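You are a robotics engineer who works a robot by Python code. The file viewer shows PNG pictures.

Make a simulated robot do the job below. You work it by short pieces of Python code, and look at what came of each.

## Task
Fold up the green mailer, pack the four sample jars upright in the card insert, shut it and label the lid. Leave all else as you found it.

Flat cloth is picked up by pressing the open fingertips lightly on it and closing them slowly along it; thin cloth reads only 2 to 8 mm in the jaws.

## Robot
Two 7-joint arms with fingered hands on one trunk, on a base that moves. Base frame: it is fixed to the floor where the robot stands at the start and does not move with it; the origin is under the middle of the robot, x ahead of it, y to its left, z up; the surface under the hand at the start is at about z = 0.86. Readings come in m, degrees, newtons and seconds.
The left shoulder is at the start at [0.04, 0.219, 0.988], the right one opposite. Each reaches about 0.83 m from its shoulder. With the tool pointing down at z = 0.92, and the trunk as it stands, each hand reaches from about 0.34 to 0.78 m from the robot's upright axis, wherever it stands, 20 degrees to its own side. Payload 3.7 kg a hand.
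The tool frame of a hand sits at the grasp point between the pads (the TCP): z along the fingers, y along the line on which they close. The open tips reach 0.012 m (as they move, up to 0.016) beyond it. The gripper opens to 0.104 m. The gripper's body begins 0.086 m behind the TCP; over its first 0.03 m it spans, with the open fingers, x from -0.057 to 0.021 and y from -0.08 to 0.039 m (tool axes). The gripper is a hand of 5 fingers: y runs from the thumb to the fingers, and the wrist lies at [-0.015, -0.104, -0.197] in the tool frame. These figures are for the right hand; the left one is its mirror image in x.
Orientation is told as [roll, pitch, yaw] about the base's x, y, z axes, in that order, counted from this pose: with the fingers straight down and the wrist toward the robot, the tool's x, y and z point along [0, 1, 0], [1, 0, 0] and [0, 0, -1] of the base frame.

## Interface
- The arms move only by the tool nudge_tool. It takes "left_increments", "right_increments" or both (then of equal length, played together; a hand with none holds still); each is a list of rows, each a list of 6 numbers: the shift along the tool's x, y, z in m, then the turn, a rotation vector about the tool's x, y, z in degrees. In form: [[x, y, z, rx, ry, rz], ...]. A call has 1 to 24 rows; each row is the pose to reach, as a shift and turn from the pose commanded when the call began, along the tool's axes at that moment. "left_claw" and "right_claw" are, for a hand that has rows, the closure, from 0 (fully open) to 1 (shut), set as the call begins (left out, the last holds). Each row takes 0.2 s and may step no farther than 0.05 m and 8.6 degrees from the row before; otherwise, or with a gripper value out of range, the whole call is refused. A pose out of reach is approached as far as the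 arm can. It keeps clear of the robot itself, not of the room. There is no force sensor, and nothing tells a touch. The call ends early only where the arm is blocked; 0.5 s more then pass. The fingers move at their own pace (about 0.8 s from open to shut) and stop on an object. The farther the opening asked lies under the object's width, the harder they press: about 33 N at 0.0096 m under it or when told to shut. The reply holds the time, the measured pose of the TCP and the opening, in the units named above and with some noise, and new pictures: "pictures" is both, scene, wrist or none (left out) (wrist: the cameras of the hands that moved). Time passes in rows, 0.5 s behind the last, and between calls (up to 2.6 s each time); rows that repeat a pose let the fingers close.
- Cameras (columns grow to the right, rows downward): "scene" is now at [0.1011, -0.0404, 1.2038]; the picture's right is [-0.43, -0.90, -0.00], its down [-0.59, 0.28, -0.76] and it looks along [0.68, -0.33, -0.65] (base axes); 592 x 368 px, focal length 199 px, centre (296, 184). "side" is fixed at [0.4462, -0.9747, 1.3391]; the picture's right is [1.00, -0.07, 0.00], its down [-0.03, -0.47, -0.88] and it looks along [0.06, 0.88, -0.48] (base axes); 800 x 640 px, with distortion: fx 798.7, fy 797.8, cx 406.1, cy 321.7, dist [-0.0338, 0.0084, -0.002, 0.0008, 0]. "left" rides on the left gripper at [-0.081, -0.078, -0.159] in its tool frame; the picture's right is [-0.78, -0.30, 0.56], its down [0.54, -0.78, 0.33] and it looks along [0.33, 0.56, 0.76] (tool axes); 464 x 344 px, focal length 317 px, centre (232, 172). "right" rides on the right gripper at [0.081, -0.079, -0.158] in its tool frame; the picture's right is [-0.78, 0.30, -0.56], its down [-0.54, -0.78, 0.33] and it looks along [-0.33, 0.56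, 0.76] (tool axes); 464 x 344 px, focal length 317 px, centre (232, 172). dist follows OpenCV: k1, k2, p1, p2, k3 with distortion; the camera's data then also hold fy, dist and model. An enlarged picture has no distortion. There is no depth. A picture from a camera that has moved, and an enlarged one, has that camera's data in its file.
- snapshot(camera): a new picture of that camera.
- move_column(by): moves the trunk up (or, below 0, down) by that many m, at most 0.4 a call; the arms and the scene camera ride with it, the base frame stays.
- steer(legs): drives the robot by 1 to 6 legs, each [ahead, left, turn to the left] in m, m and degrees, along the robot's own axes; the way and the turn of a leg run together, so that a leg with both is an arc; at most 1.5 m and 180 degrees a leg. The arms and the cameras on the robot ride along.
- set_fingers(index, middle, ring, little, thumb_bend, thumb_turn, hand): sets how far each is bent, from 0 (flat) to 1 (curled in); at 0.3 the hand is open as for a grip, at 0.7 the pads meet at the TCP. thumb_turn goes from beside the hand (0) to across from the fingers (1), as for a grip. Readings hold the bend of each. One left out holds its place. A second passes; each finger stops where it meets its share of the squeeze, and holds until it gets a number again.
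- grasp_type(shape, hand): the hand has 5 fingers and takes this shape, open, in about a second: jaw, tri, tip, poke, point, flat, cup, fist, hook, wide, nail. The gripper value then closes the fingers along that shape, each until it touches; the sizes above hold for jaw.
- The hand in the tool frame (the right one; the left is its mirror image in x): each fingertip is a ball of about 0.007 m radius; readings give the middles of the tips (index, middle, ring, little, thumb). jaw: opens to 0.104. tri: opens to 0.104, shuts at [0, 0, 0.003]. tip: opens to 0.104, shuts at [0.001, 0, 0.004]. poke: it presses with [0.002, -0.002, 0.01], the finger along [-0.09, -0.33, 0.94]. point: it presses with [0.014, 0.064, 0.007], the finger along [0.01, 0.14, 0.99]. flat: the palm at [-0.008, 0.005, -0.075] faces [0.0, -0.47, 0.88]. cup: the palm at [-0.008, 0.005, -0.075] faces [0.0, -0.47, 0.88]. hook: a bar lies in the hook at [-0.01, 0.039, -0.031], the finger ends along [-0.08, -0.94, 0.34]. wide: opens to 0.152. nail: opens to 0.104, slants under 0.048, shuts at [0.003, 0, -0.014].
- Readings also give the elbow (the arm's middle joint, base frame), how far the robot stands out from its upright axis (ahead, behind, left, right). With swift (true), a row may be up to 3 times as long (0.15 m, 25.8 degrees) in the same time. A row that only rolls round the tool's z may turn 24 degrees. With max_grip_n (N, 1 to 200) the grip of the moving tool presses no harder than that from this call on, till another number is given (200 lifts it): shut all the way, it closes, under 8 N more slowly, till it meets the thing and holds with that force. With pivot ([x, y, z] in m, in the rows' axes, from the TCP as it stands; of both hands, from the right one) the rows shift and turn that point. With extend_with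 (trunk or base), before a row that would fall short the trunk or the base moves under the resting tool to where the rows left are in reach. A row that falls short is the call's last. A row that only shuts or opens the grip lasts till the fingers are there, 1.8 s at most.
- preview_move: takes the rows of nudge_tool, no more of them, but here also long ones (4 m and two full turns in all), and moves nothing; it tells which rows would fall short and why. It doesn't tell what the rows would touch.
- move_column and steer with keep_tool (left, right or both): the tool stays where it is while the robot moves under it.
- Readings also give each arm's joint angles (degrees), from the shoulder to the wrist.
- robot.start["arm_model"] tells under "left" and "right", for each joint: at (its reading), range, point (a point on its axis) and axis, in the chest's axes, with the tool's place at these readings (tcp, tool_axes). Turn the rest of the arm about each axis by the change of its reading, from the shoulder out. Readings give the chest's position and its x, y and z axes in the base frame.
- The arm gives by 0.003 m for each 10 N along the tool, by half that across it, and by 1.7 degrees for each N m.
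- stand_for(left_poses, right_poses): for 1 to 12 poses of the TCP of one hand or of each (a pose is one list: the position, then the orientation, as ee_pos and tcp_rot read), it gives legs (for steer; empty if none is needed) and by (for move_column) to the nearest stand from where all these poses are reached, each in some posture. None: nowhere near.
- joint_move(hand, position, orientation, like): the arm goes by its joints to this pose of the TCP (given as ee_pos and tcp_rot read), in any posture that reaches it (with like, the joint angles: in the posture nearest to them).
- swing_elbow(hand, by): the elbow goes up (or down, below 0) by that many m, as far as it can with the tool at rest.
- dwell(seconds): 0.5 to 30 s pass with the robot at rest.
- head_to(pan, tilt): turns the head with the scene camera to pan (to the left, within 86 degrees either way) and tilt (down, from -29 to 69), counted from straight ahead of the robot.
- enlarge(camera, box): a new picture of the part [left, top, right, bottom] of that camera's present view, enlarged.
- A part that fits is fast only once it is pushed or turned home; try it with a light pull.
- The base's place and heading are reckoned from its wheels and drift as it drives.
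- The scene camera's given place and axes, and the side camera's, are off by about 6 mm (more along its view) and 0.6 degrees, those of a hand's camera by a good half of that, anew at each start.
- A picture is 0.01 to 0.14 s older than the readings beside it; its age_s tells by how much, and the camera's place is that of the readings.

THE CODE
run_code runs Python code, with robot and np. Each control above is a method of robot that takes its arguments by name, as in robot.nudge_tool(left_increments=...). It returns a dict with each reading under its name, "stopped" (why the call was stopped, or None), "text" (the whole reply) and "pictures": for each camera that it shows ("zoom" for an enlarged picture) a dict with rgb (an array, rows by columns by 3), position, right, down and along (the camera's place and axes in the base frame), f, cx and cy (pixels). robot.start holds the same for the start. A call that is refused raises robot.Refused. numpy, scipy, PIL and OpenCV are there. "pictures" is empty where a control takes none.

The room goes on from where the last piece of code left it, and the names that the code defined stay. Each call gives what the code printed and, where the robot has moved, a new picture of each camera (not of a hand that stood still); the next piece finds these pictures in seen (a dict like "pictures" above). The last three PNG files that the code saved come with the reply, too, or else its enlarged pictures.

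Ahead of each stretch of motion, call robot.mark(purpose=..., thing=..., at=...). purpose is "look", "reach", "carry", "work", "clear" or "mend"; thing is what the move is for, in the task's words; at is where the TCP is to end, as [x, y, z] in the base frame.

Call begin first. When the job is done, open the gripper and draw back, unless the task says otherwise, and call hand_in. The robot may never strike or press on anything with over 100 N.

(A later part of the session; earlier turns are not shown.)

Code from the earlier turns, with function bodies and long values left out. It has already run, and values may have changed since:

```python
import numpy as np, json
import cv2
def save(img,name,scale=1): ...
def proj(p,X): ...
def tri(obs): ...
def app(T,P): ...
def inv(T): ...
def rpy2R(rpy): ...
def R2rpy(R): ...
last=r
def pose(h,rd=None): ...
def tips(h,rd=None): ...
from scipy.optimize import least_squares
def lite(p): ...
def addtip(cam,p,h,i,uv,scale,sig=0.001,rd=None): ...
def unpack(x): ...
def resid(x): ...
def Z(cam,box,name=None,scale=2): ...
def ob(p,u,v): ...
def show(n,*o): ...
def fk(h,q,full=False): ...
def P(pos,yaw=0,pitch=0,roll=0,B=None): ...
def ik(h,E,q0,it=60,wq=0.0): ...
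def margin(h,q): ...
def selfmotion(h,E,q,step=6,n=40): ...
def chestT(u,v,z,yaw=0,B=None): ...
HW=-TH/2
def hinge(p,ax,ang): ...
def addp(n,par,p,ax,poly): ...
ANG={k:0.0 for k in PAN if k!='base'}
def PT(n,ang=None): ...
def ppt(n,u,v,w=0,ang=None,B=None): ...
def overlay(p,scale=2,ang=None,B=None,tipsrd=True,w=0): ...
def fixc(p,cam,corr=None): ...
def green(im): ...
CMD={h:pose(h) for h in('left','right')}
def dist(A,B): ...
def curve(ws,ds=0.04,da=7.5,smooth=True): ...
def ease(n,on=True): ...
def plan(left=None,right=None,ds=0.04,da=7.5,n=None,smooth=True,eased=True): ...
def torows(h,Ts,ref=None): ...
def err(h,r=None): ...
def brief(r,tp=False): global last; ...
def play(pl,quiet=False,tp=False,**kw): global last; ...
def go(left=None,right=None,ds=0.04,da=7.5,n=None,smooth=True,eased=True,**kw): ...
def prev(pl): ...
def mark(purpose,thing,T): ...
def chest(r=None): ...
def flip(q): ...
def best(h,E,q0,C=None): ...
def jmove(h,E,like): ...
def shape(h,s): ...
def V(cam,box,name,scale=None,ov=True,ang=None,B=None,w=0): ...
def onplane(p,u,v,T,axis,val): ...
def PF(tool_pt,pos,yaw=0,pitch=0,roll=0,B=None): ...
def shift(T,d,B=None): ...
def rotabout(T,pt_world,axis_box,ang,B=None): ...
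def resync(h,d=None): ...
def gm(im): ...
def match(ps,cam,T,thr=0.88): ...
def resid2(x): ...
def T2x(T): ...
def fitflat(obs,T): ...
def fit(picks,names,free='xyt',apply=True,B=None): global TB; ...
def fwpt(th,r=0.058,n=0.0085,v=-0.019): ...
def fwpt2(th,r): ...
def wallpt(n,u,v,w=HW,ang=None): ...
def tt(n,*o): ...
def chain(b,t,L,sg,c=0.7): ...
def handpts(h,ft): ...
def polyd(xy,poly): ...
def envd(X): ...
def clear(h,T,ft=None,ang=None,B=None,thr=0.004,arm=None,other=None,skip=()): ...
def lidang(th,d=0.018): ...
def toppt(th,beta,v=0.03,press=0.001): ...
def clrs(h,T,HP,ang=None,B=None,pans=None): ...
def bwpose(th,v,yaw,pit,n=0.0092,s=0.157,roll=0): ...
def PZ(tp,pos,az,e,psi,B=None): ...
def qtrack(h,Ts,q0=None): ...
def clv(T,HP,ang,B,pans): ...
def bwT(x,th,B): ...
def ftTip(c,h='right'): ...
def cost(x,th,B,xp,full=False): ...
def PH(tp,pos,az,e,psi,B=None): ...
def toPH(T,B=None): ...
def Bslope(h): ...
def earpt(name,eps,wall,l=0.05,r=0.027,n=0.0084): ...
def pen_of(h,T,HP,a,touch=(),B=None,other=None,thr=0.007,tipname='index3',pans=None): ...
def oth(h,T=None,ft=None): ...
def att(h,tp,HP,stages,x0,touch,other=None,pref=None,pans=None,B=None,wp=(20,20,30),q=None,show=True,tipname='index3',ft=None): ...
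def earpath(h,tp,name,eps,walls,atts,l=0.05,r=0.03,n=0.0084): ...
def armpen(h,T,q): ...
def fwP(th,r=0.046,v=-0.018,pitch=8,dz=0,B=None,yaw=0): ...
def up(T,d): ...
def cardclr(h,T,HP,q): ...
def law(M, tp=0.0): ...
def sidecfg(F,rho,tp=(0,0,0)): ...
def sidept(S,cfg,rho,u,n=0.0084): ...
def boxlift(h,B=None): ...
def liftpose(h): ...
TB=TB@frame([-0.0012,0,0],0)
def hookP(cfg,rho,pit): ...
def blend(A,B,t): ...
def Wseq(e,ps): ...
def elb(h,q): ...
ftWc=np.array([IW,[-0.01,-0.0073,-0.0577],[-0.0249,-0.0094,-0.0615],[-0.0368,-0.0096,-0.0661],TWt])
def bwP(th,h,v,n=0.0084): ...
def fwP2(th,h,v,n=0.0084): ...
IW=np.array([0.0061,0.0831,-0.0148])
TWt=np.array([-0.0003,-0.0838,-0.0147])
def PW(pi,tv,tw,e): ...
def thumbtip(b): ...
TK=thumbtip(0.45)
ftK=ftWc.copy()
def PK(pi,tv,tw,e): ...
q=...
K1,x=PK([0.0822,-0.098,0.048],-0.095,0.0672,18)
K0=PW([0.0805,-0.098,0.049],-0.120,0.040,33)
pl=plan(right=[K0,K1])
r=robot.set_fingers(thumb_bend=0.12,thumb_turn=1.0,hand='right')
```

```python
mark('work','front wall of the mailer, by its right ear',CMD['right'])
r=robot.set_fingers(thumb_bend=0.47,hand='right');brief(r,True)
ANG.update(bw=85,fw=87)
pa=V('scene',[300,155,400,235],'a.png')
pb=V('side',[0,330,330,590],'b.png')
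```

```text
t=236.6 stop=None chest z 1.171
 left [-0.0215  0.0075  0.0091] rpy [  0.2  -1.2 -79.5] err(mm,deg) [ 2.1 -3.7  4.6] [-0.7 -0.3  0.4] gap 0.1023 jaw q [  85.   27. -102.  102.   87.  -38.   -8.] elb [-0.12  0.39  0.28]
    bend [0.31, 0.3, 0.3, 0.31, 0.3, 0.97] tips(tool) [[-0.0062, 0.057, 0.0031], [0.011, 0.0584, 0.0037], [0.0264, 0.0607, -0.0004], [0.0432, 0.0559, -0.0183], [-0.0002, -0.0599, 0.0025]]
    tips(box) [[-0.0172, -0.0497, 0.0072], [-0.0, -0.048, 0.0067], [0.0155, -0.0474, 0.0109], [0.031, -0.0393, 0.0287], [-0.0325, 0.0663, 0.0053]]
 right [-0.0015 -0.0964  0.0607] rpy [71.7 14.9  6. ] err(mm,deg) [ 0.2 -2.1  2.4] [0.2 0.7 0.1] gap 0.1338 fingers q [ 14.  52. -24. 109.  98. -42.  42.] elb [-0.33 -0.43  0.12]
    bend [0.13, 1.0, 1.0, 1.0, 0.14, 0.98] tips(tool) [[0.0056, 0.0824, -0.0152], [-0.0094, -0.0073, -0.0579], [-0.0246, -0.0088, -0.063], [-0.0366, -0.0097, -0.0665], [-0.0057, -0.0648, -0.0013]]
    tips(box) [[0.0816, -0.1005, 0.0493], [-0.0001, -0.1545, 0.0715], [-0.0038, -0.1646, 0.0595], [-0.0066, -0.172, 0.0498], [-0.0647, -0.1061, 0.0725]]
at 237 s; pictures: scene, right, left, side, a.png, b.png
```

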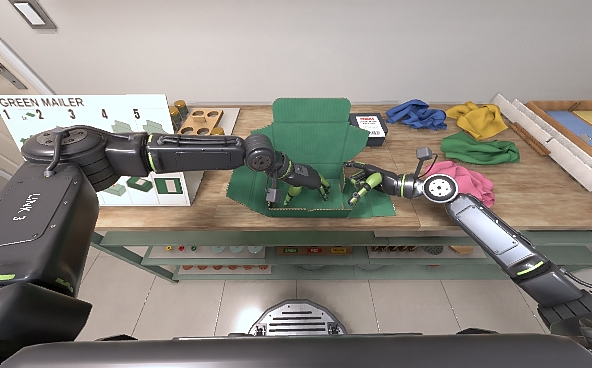

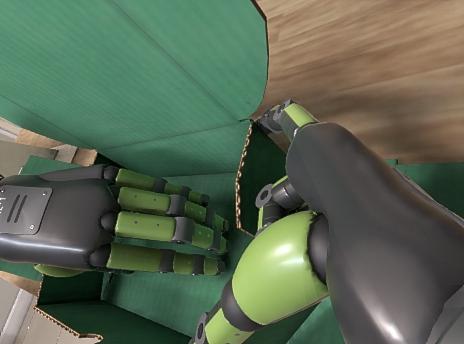

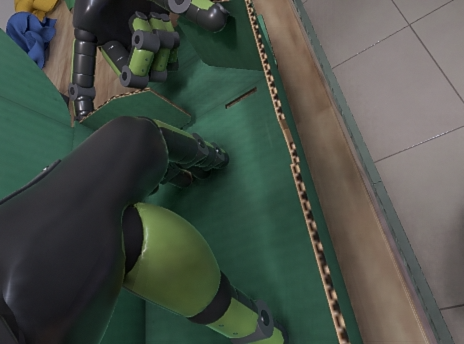

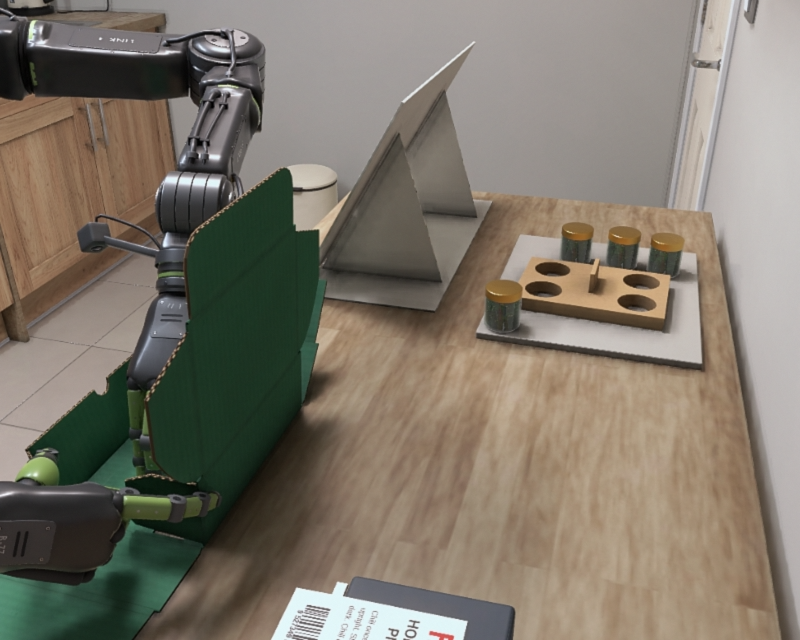

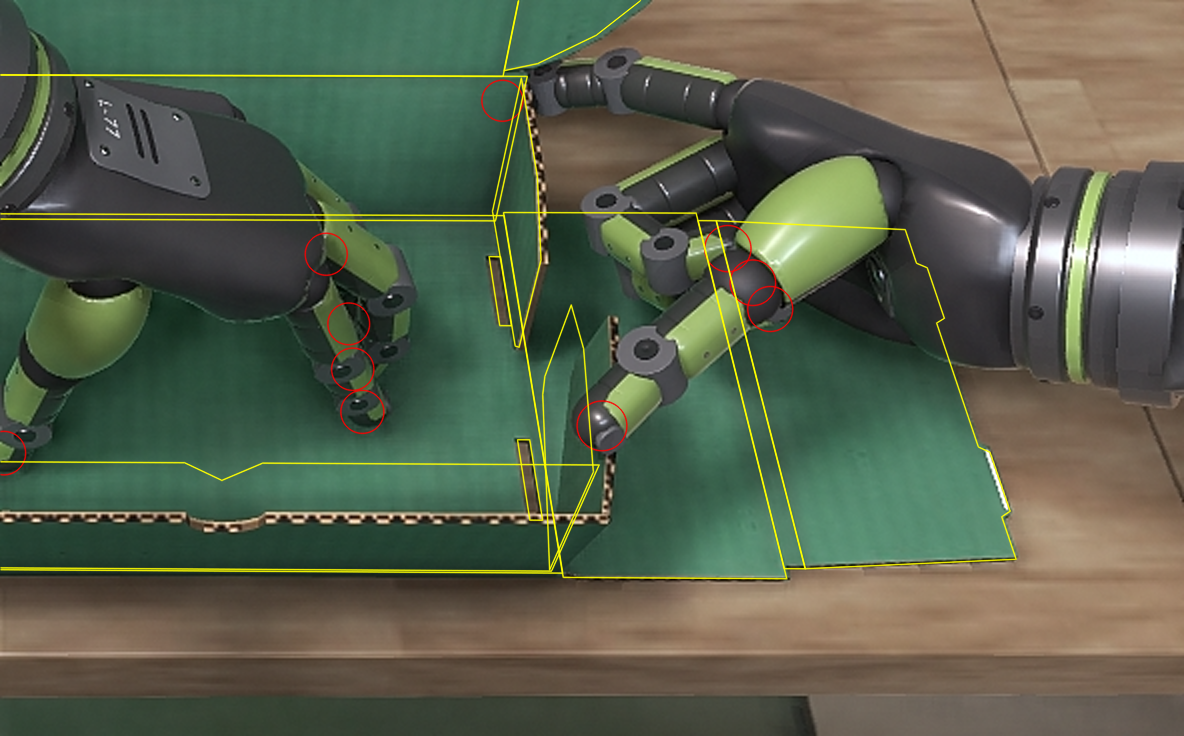

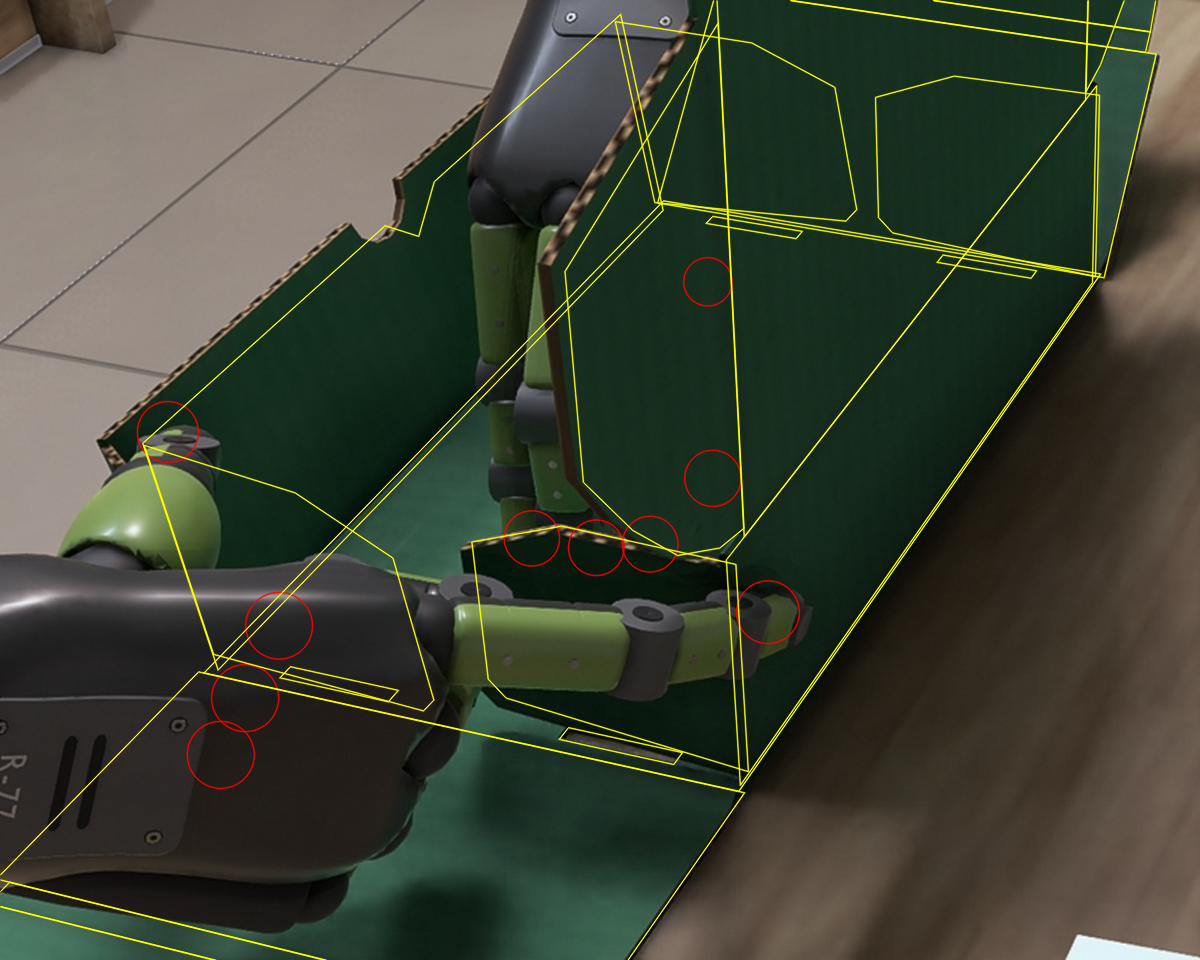

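```python
pc=V('left',[130,0,330,120],'c.png',ov='t')
picks=[(pa,605,519,'fw',-0.1397,-0.1055,HW),(pa,613,319,'feR',-0.1217,-0.1726,HW),(pa,524,440,'base',-0.023,-0.1025,0),(pa,494,257,'base',0.053,-0.1025,0),(pa,787,578,'swR',-0.0732,-0.1768,0),
(pb,101,441,'fw',-0.1397,-0.1051,HW),(pb,350,225,'fw',-0.1397,-0.011,HW),(pb,545,264,'lfR',0.2523,-0.1561,HW),(pb,742,793,'swR',0.0732,-0.1081,0),(pb,1157,55,'swL',0.0732,0.1768,HW)]
fit(picks,['fw','bw','feR','swL'])
print(np.round(app(inv(TB),tips('right')[[0,4]]),4))
L=app(inv(TB@PT('feR')),tips('right')[4]);print('thumb in ear frame',L)
pa=V('scene',[330,185,380,228],'a.png')
```

```text
base {'x': np.float64(0.0), 'y': np.float64(0.0001), 't': np.float64(-0.1735)} in TW [-0.0544 -0.0471 -1.5381] {'fw': 77.6, 'bw': 86.6, 'feR': 77.7, 'swL': 45.8} res mm [ 0.  -3.3  0.1 -1.  -0.4 -0.   0.2 -0.1 -0.4  0.5 -0.7 -0.6 -1.4 -0.6 -0.1  0.6  0.1 -0.1  0.2 -0.2]
[[ 0.0819 -0.1003  0.0493]
 [-0.0645 -0.1063  0.0725]]
thumb in ear frame [-0.1423 -0.1278  0.0023]
at 238 s; pictures: c.png, a.png
```

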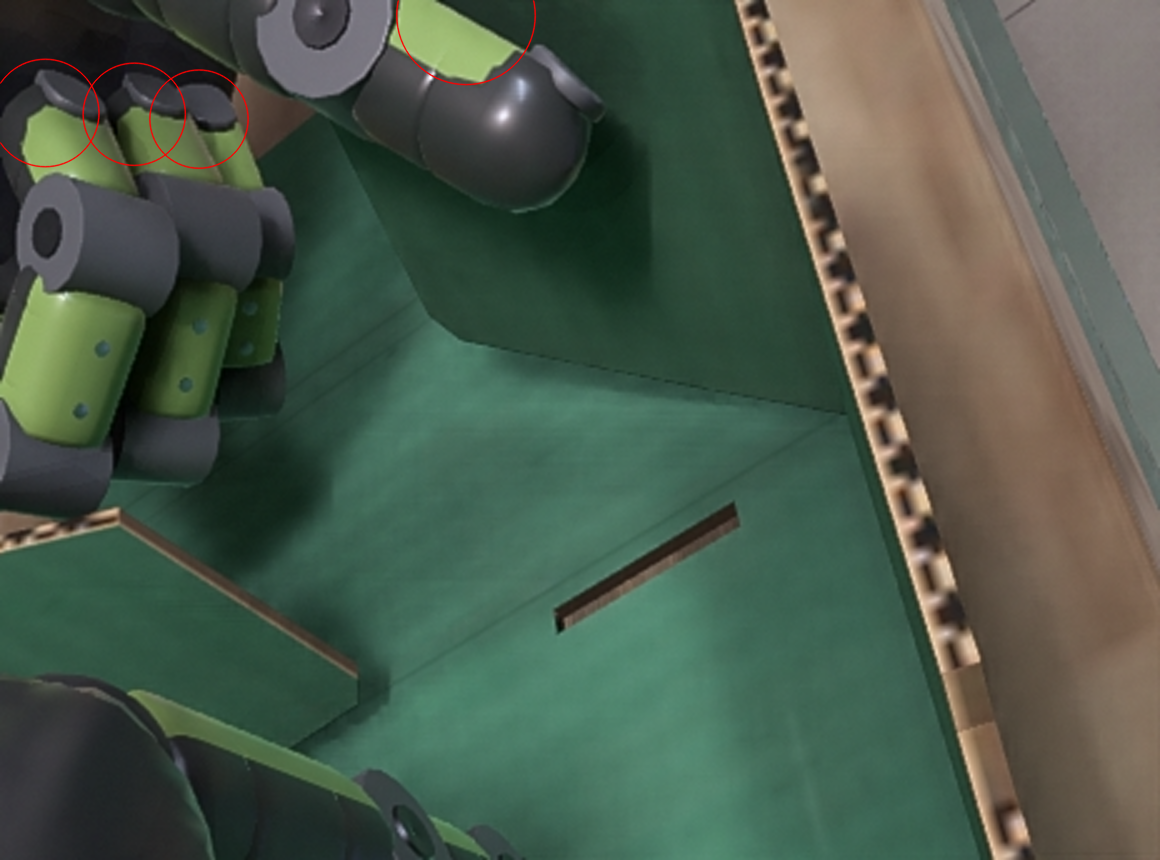

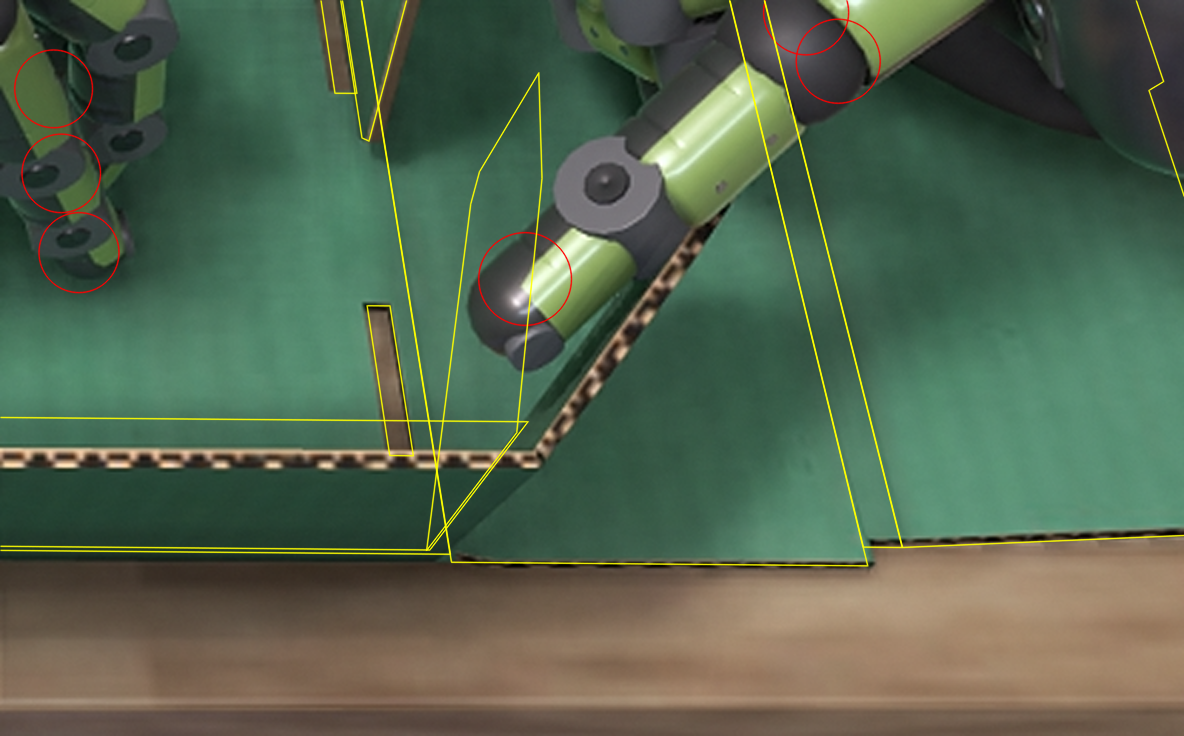

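```python
r=robot.dwell(seconds=0.5);brief(r,True)
ANG.update(feR=45,fw=74)
pa=V('scene',[300,155,400,235],'a.png')
pb=V('side',[0,330,330,590],'b.png')
pc=V('right',[100,60,400,344],'c.png')
```

```text
t=238.3 stop=None chest z 1.171
 left [-0.0212  0.0074  0.0095] rpy [  0.4  -1.3 -79.3] err(mm,deg) [ 2.5 -3.7  5. ] [-0.7 -0.5  0.5] gap 0.1029 jaw q [  85.   27. -102.  102.   87.  -38.   -8.] elb [-0.13  0.39  0.28]
    bend [0.31, 0.3, 0.3, 0.31, 0.3, 0.97] tips(tool) [[-0.0062, 0.057, 0.0031], [0.011, 0.0584, 0.0037], [0.0264, 0.0607, -0.0004], [0.0432, 0.0559, -0.0183], [-0.0002, -0.0599, 0.0025]]
    tips(box) [[-0.0167, -0.0498, 0.0076], [0.0005, -0.048, 0.0072], [0.016, -0.0473, 0.0115], [0.0314, -0.0391, 0.0294], [-0.0326, 0.0661, 0.0056]]
 right [-0.0017 -0.0943  0.0584] rpy [71.5 14.1  6.1] err(mm,deg) [-0.2  0.1  0.1] [ 0.1 -0.2  0.2] gap 0.1291 fingers q [ 13.  52. -24. 109.  98. -41.  41.] elb [-0.33 -0.43  0.11]
    bend [0.14, 1.0, 1.0, 1.0, 0.27, 1.0] tips(tool) [[0.0056, 0.0824, -0.0152], [-0.0094, -0.0073, -0.0579], [-0.0246, -0.0088, -0.063], [-0.0366, -0.0097, -0.0665], [-0.015, -0.0592, -0.0005]]
    tips(box) [[0.0815, -0.0981, 0.0481], [-0.0003, -0.1524, 0.0693], [-0.0038, -0.1625, 0.0573], [-0.0064, -0.1699, 0.0476], [-0.0617, -0.106, 0.0592]]
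at 238 s; pictures: scene, side, a.png, b.png, c.png
```

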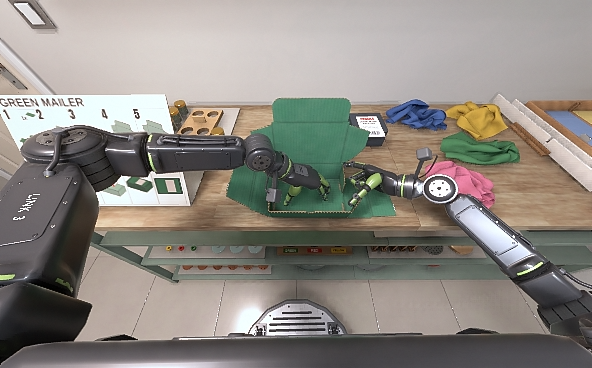

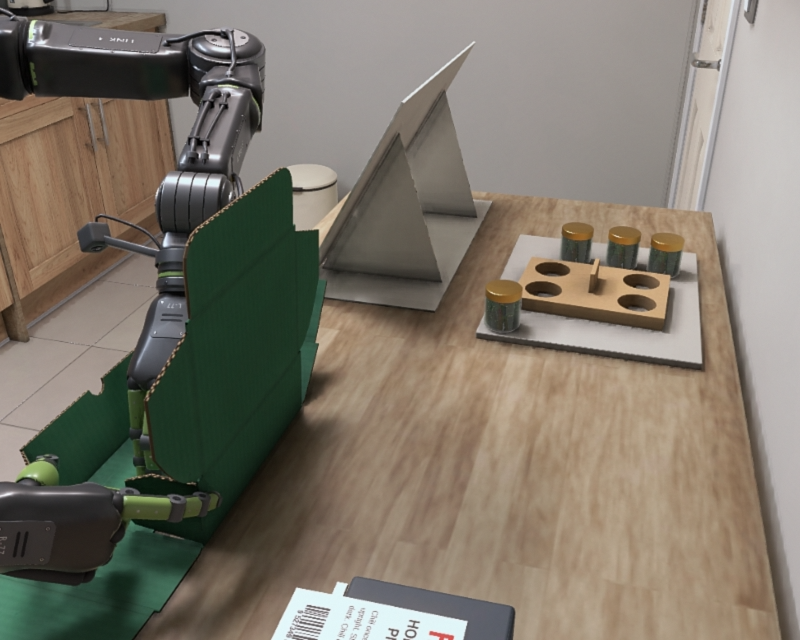

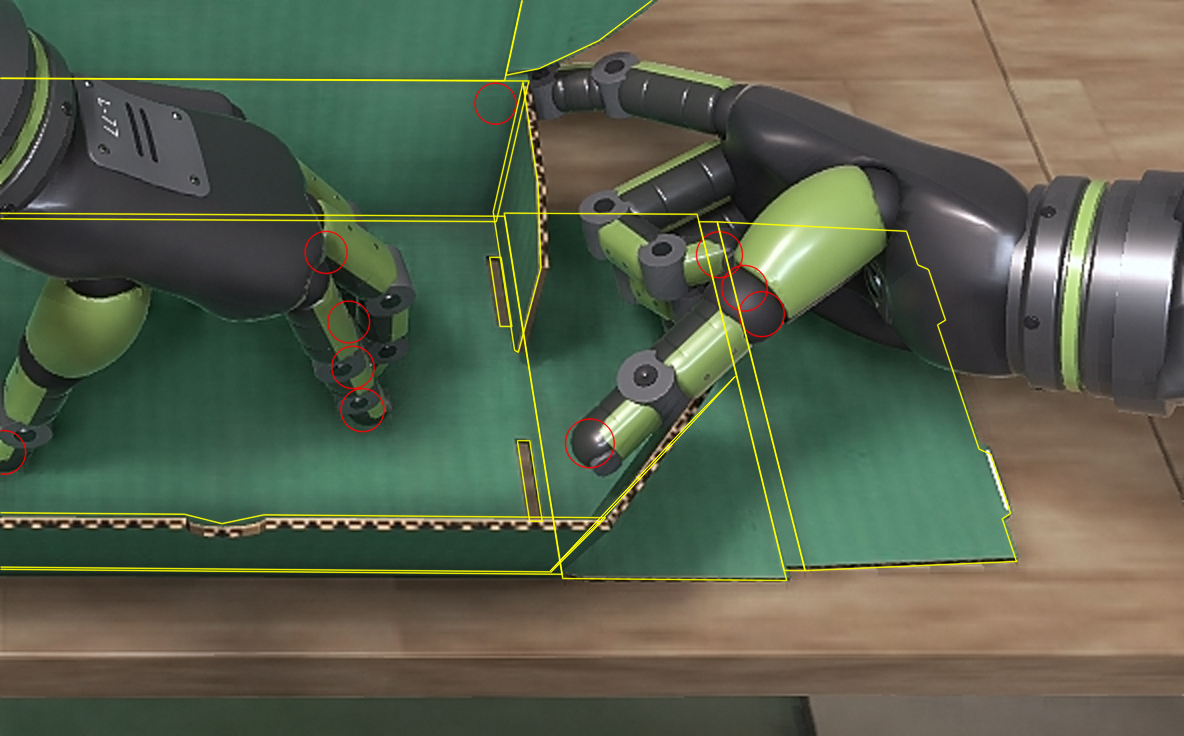

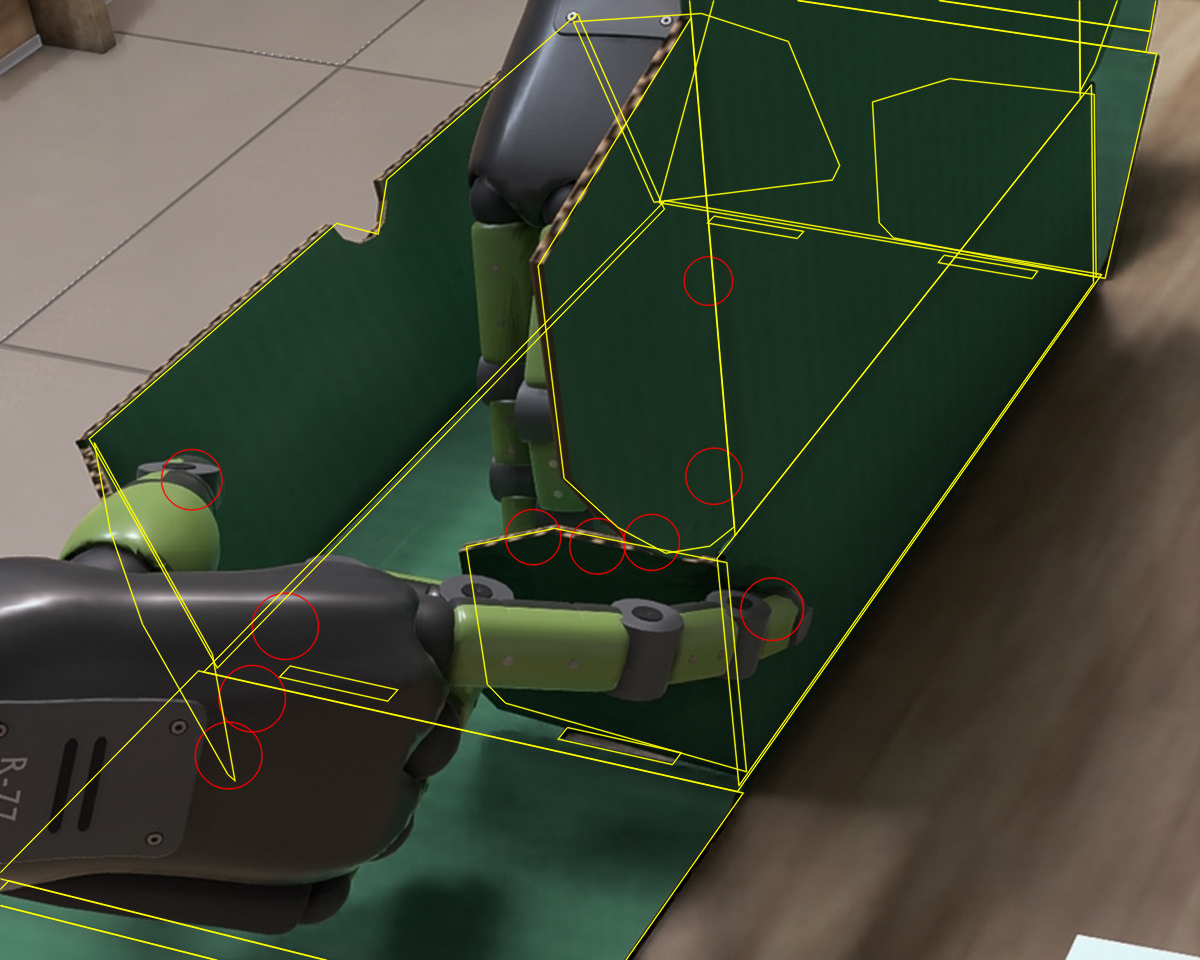

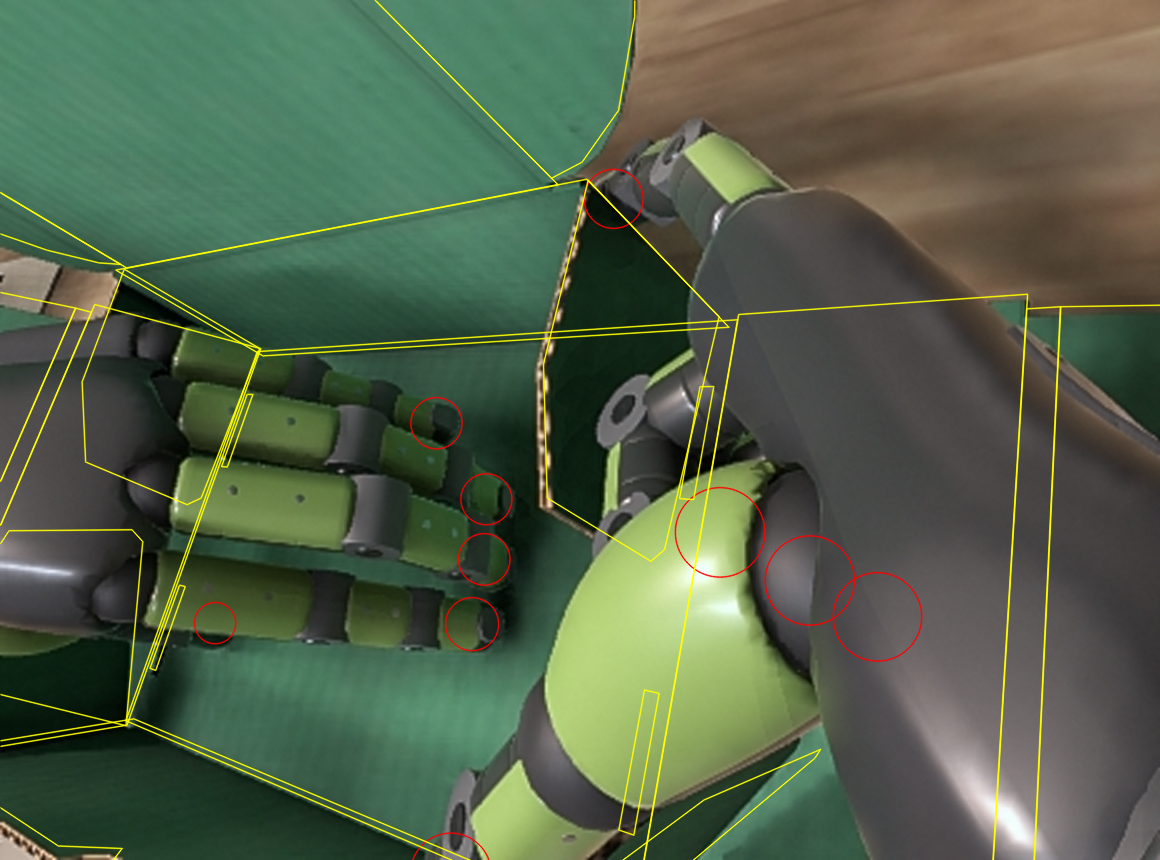

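```python
IW=np.array([0.0056,0.0824,-0.0152]);ftR=ftWc.copy();ftR[0]=IW;ftR[4]=[0.04,-0.05,-0.02]
HPR=handpts('right',ftR)
q=np.array(last['right_joint angles'])
print(np.round(app(inv(TB)@CMD['right'],IW),4))
for e,psi,az in [(18,105,100),(15,98,100),(18,96,100),(22,94,100),(14,94,100),(25,90,100),(18,90,100)]:
    T=PZ(IW,[0.0815,-0.098,0.048],az,e,psi);X=app(inv(TB)@T,HPR[0]);d=X[:,2]-HPR[1];i=d.argmin()
    qq,er=ik('right',inv(chest())@T,q)
    print(e,psi,'lowest',HPR[2][i],np.round(X[i],3),round(d[i]*1000,1),{n:round(1000*d[HPR[2]==n].min()) for n in('little1','little2','little3','ring1','palm','flange','wrist')},np.round(qq))
im=overlay(pb,1.5)
for x,rr in zip(app(pose('right'),HPR[0])[::2],HPR[1][::2]):
    uv=proj(pb,x)[0]*1.5;dd=(x-pb['position'])@pb['along'];cv2.circle(im,(int(uv[0]),int(uv[1])),int(rr*pb['f']/dd*1.5),(0,255,255),1)
save(im,'b.png')
```

```text
[ 0.0817 -0.0984  0.0478]
18 105 lowest little1 [ 0.01  -0.148  0.03 ] 21.4 {'little1': 21, 'little2': 22, 'little3': 33, 'ring1': 32, 'palm': 23, 'flange': 71, 'wrist': 83} [ 13.  52. -24. 109.  97. -40.  42.]
15 98 lowest palm [ 0.02  -0.187  0.025] 9.6 {'little1': 10, 'little2': 11, 'little3': 19, 'ring1': 22, 'palm': 10, 'flange': 48, 'wrist': 53} [  8.  48. -20. 105. 107. -41.  24.]
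18 96 lowest little1 [ 0.016 -0.151  0.019] 10.0 {'little1': 10, 'little2': 11, 'little3': 18, 'ring1': 21, 'palm': 11, 'flange': 49, 'wrist': 55} [  9.  48. -20. 106. 105. -40.  23.]
22 94 lowest little1 [ 0.018 -0.153  0.019] 10.5 {'little1': 10, 'little2': 11, 'little3': 19, 'ring1': 21, 'palm': 14, 'flange': 53, 'wrist': 61} [  9.  49. -21. 107. 101. -40.  22.]
14 94 lowest palm [ 0.023 -0.187  0.018] 3.2 {'little1': 5, 'little2': 6, 'little3': 12, 'ring1': 17, 'palm': 3, 'flange': 36, 'wrist': 37} [  7.  45. -18. 103. 111. -42.  15.]
25 90 lowest little1 [ 0.022 -0.156  0.017] 8.3 {'little1': 8, 'little2': 9, 'little3': 15, 'ring1': 18, 'palm': 14, 'flange': 50, 'wrist': 58} [  9.  49. -21. 106. 102. -41.  16.]
18 90 lowest little1 [ 0.021 -0.152  0.012] 2.8 {'little1': 3, 'little2': 4, 'little3': 9, 'ring1': 14, 'palm': 4, 'flange': 35, 'wrist': 37} [  7.  45. -17. 102. 110. -43.  10.]
at 238 s; pictures: b.png
```

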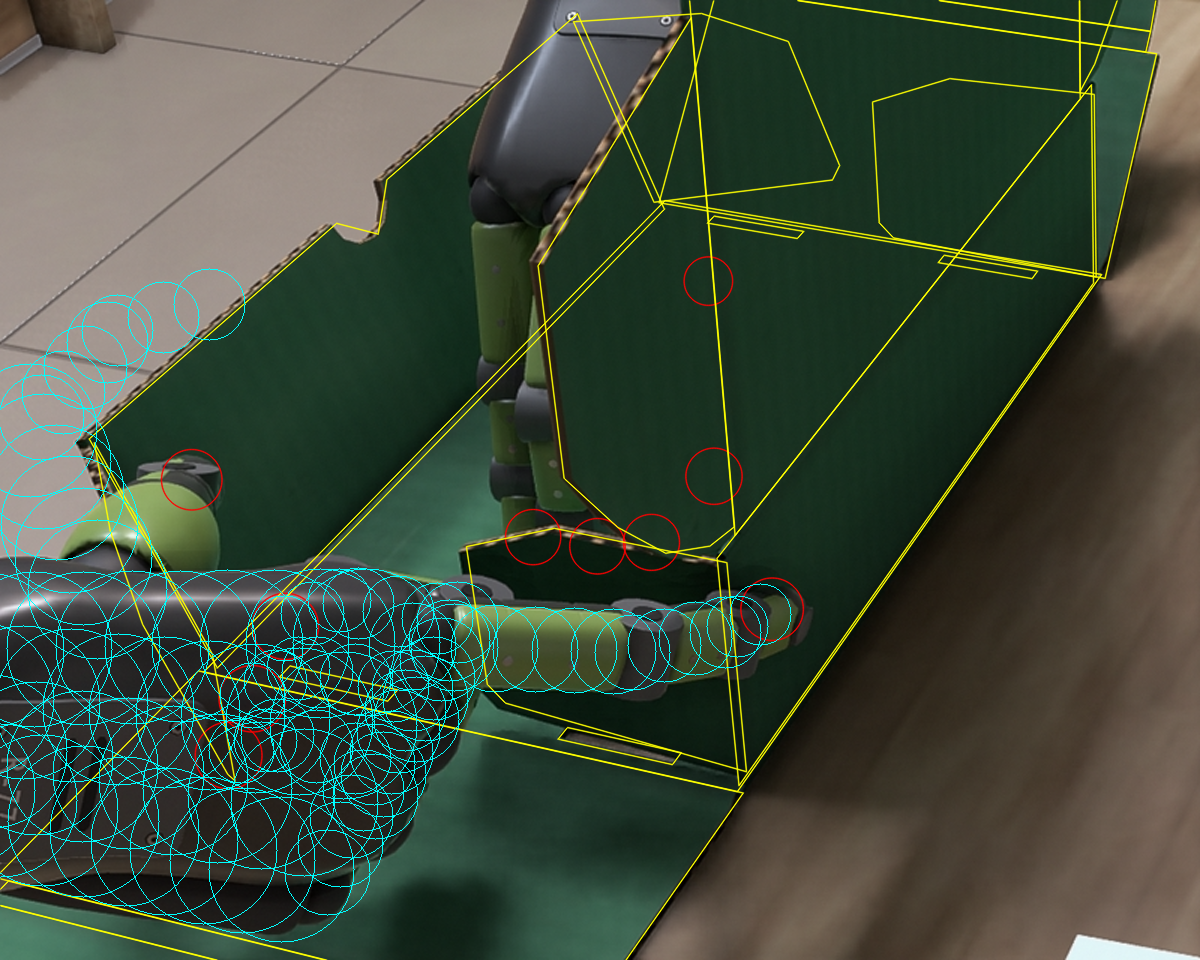

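```python
RB=PZ(IW,[0.0805,-0.098,0.0425],100,21,89)
X=app(inv(TB)@RB,HPR[0]);print((X[:,2]-HPR[1]).min())
mark('mend','hold on the mailer',RB)
r=robot.set_fingers(thumb_bend=0.1,thumb_turn=0.4,hand='right');brief(r,True)
pa=V('scene',[300,155,400,235],'a.png')
```

```text
-0.0014756733054174433
t=239.6 stop=None chest z 1.171
 left [-0.0215  0.0073  0.0094] rpy [  0.3  -1.3 -79.5] err(mm,deg) [ 2.2 -3.8  4.9] [-0.7 -0.4  0.3] gap 0.1029 jaw q [  85.   27. -102.  102.   87.  -38.   -8.] elb [-0.13  0.39  0.28]
    bend [0.31, 0.3, 0.3, 0.31, 0.3, 0.97] tips(tool) [[-0.0062, 0.057, 0.0031], [0.011, 0.0584, 0.0037], [0.0264, 0.0607, -0.0004], [0.0432, 0.0559, -0.0183], [-0.0002, -0.0599, 0.0025]]
    tips(box) [[-0.0172, -0.05, 0.0076], [0.0, -0.0482, 0.0071], [0.0155, -0.0475, 0.0113], [0.031, -0.0394, 0.0292], [-0.0326, 0.0661, 0.0055]]
 right [-0.0017 -0.0944  0.0584] rpy [71.5 14.1  6.1] err(mm,deg) [-0.2 -0.   0.1] [ 0.1 -0.2  0.2] gap 0.1467 fingers q [ 13.  52. -24. 109.  98. -41.  41.] elb [-0.33 -0.43  0.11]
    bend [0.14, 1.0, 1.0, 1.0, 0.11, 0.79] tips(tool) [[0.0056, 0.0824, -0.0152], [-0.0094, -0.0073, -0.0579], [-0.0246, -0.0088, -0.063], [-0.0366, -0.0097, -0.0665], [0.0342, -0.0765, -0.01]]
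    tips(box) [[0.0816, -0.0982, 0.0481], [-0.0002, -0.1525, 0.0693], [-0.0038, -0.1626, 0.0573], [-0.0063, -0.17, 0.0476], [-0.067, -0.1001, 0.1116]]
at 240 s; pictures: scene, right, side, a.png
```

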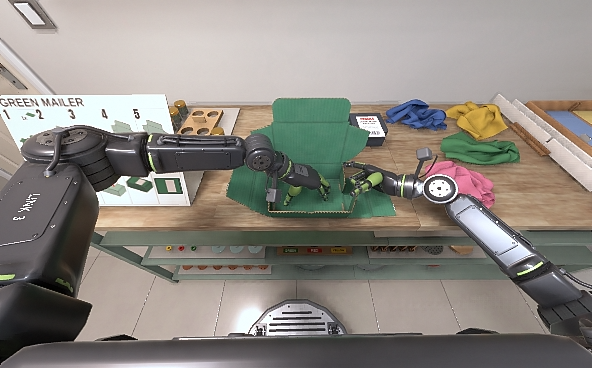

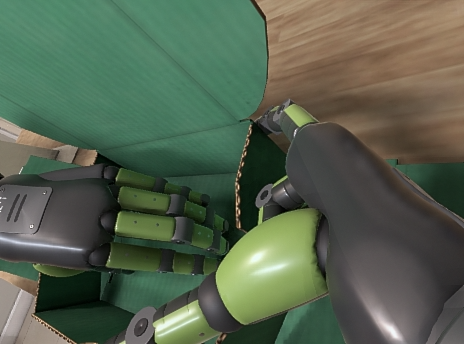

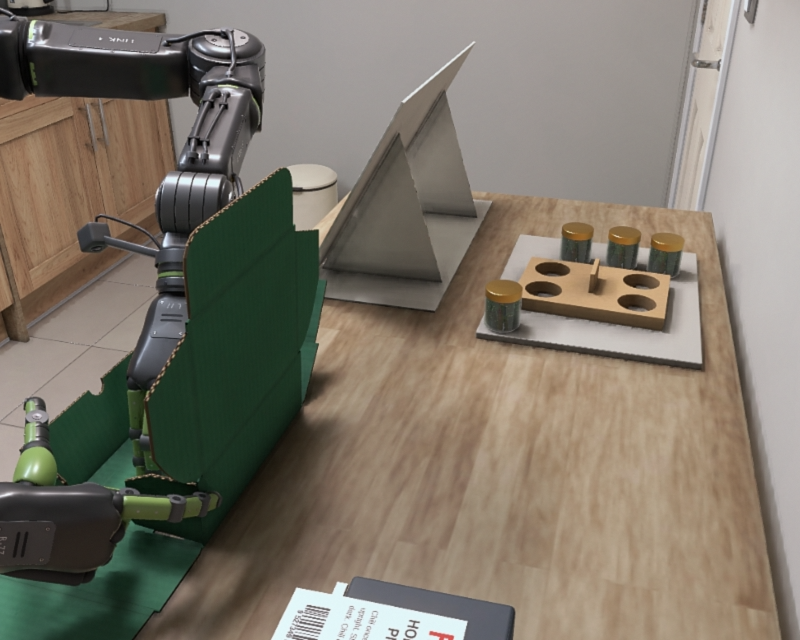

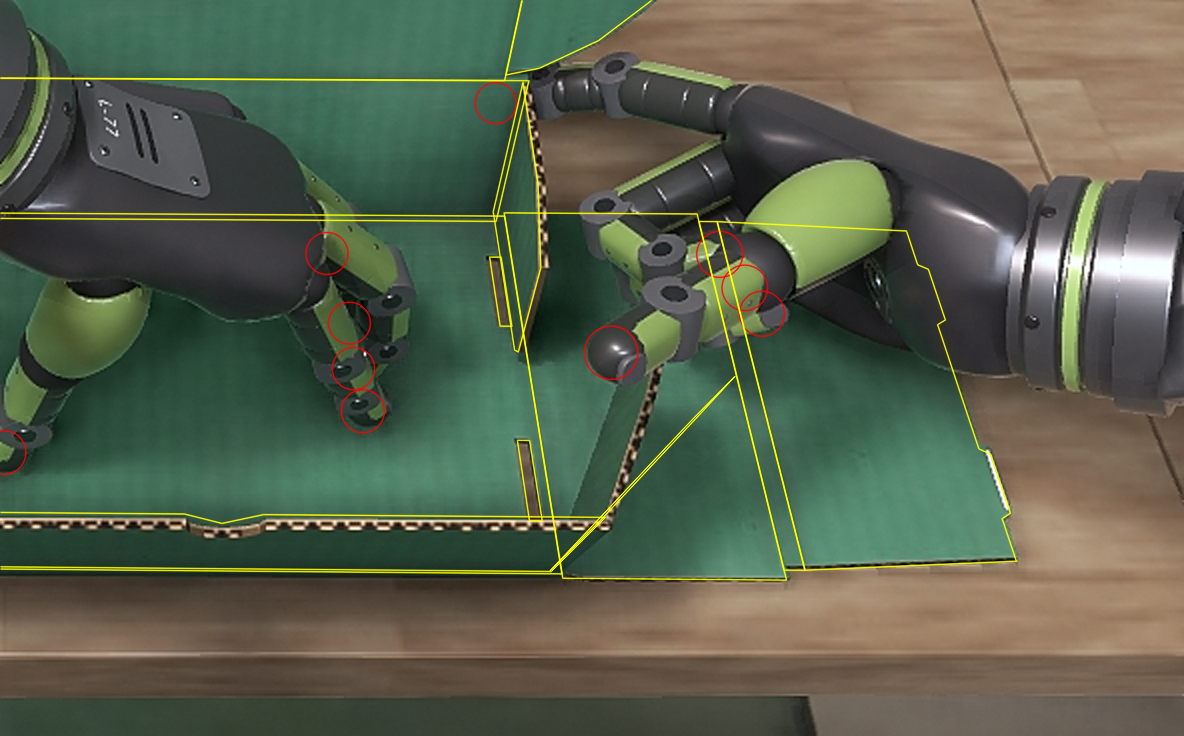

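```python
ANG['feR']=66
RB=PZ(IW,[0.0803,-0.098,0.0425],100,20.5,87.5)
X=app(inv(TB)@RB,HPR[0]);print((X[:,2]-HPR[1]).min(),clear('right',RB,ftR,thr=0.004))
mark('reach','right panel of the mailer, to hold it',RB)
go(right=[RB],n=5,tp=True)
pa=V('scene',[230,110,440,250],'a.png')
pb=V('side',[0,250,480,640],'b.png')
```

```text
-0.0035235328372132686 table:little1-1,little2+0,palm+2; bw:index2+2,index3-3; feR:thumb3-7; beR:index2+1,index3-2; swR:little1-4,little2-3,little3+2; stR:little1+2,palm+1; iwR:little1+3,palm-1
t=241.1 stop=None chest z 1.171
 left [-0.0218  0.0077  0.0094] rpy [  0.4  -1.3 -79.4] err(mm,deg) [ 1.9 -3.3  4.9] [-0.7 -0.5  0.4] gap 0.0929 jaw q [  84.   27. -102.  101.   87.  -38.   -8.] elb [-0.13  0.39  0.28]
    bend [0.31, 0.3, 0.3, 0.31, 0.38, 0.97] tips(tool) [[-0.0062, 0.057, 0.0031], [0.0112, 0.061, 0.004], [0.0264, 0.0607, -0.0004], [0.0432, 0.0559, -0.0183], [0.0009, -0.0559, 0.0014]]
    tips(box) [[-0.0173, -0.0495, 0.0075], [0.0005, -0.0502, 0.0069], [0.0154, -0.047, 0.0114], [0.0308, -0.0389, 0.0293], [-0.0312, 0.0628, 0.0067]]
 right [-0.0023 -0.1011  0.0302] rpy [69.3 -2.3 10.6] err(mm,deg) [0.1 0.3 1.6] [-0.2  0.  -0.2] gap 0.1534 fingers q [  6.  44. -17. 102. 108. -43.   7.] elb [-0.35 -0.4   0.08]
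    bend [0.14, 1.0, 1.0, 1.0, 0.11, 0.47] tips(tool) [[0.0056, 0.0824, -0.0152], [-0.0094, -0.0073, -0.0579], [-0.0246, -0.0088, -0.063], [-0.0346, -0.0096, -0.0681], [0.074, -0.0702, -0.0315]]
    tips(box) [[0.0805, -0.098, 0.0441], [0.0007, -0.1591, 0.0416], [0.0016, -0.1692, 0.0291], [0.0026, -0.1775, 0.0215], [-0.0738, -0.118, 0.1077]]
at 242 s; pictures: scene, right, left, side, a.png, b.png
```

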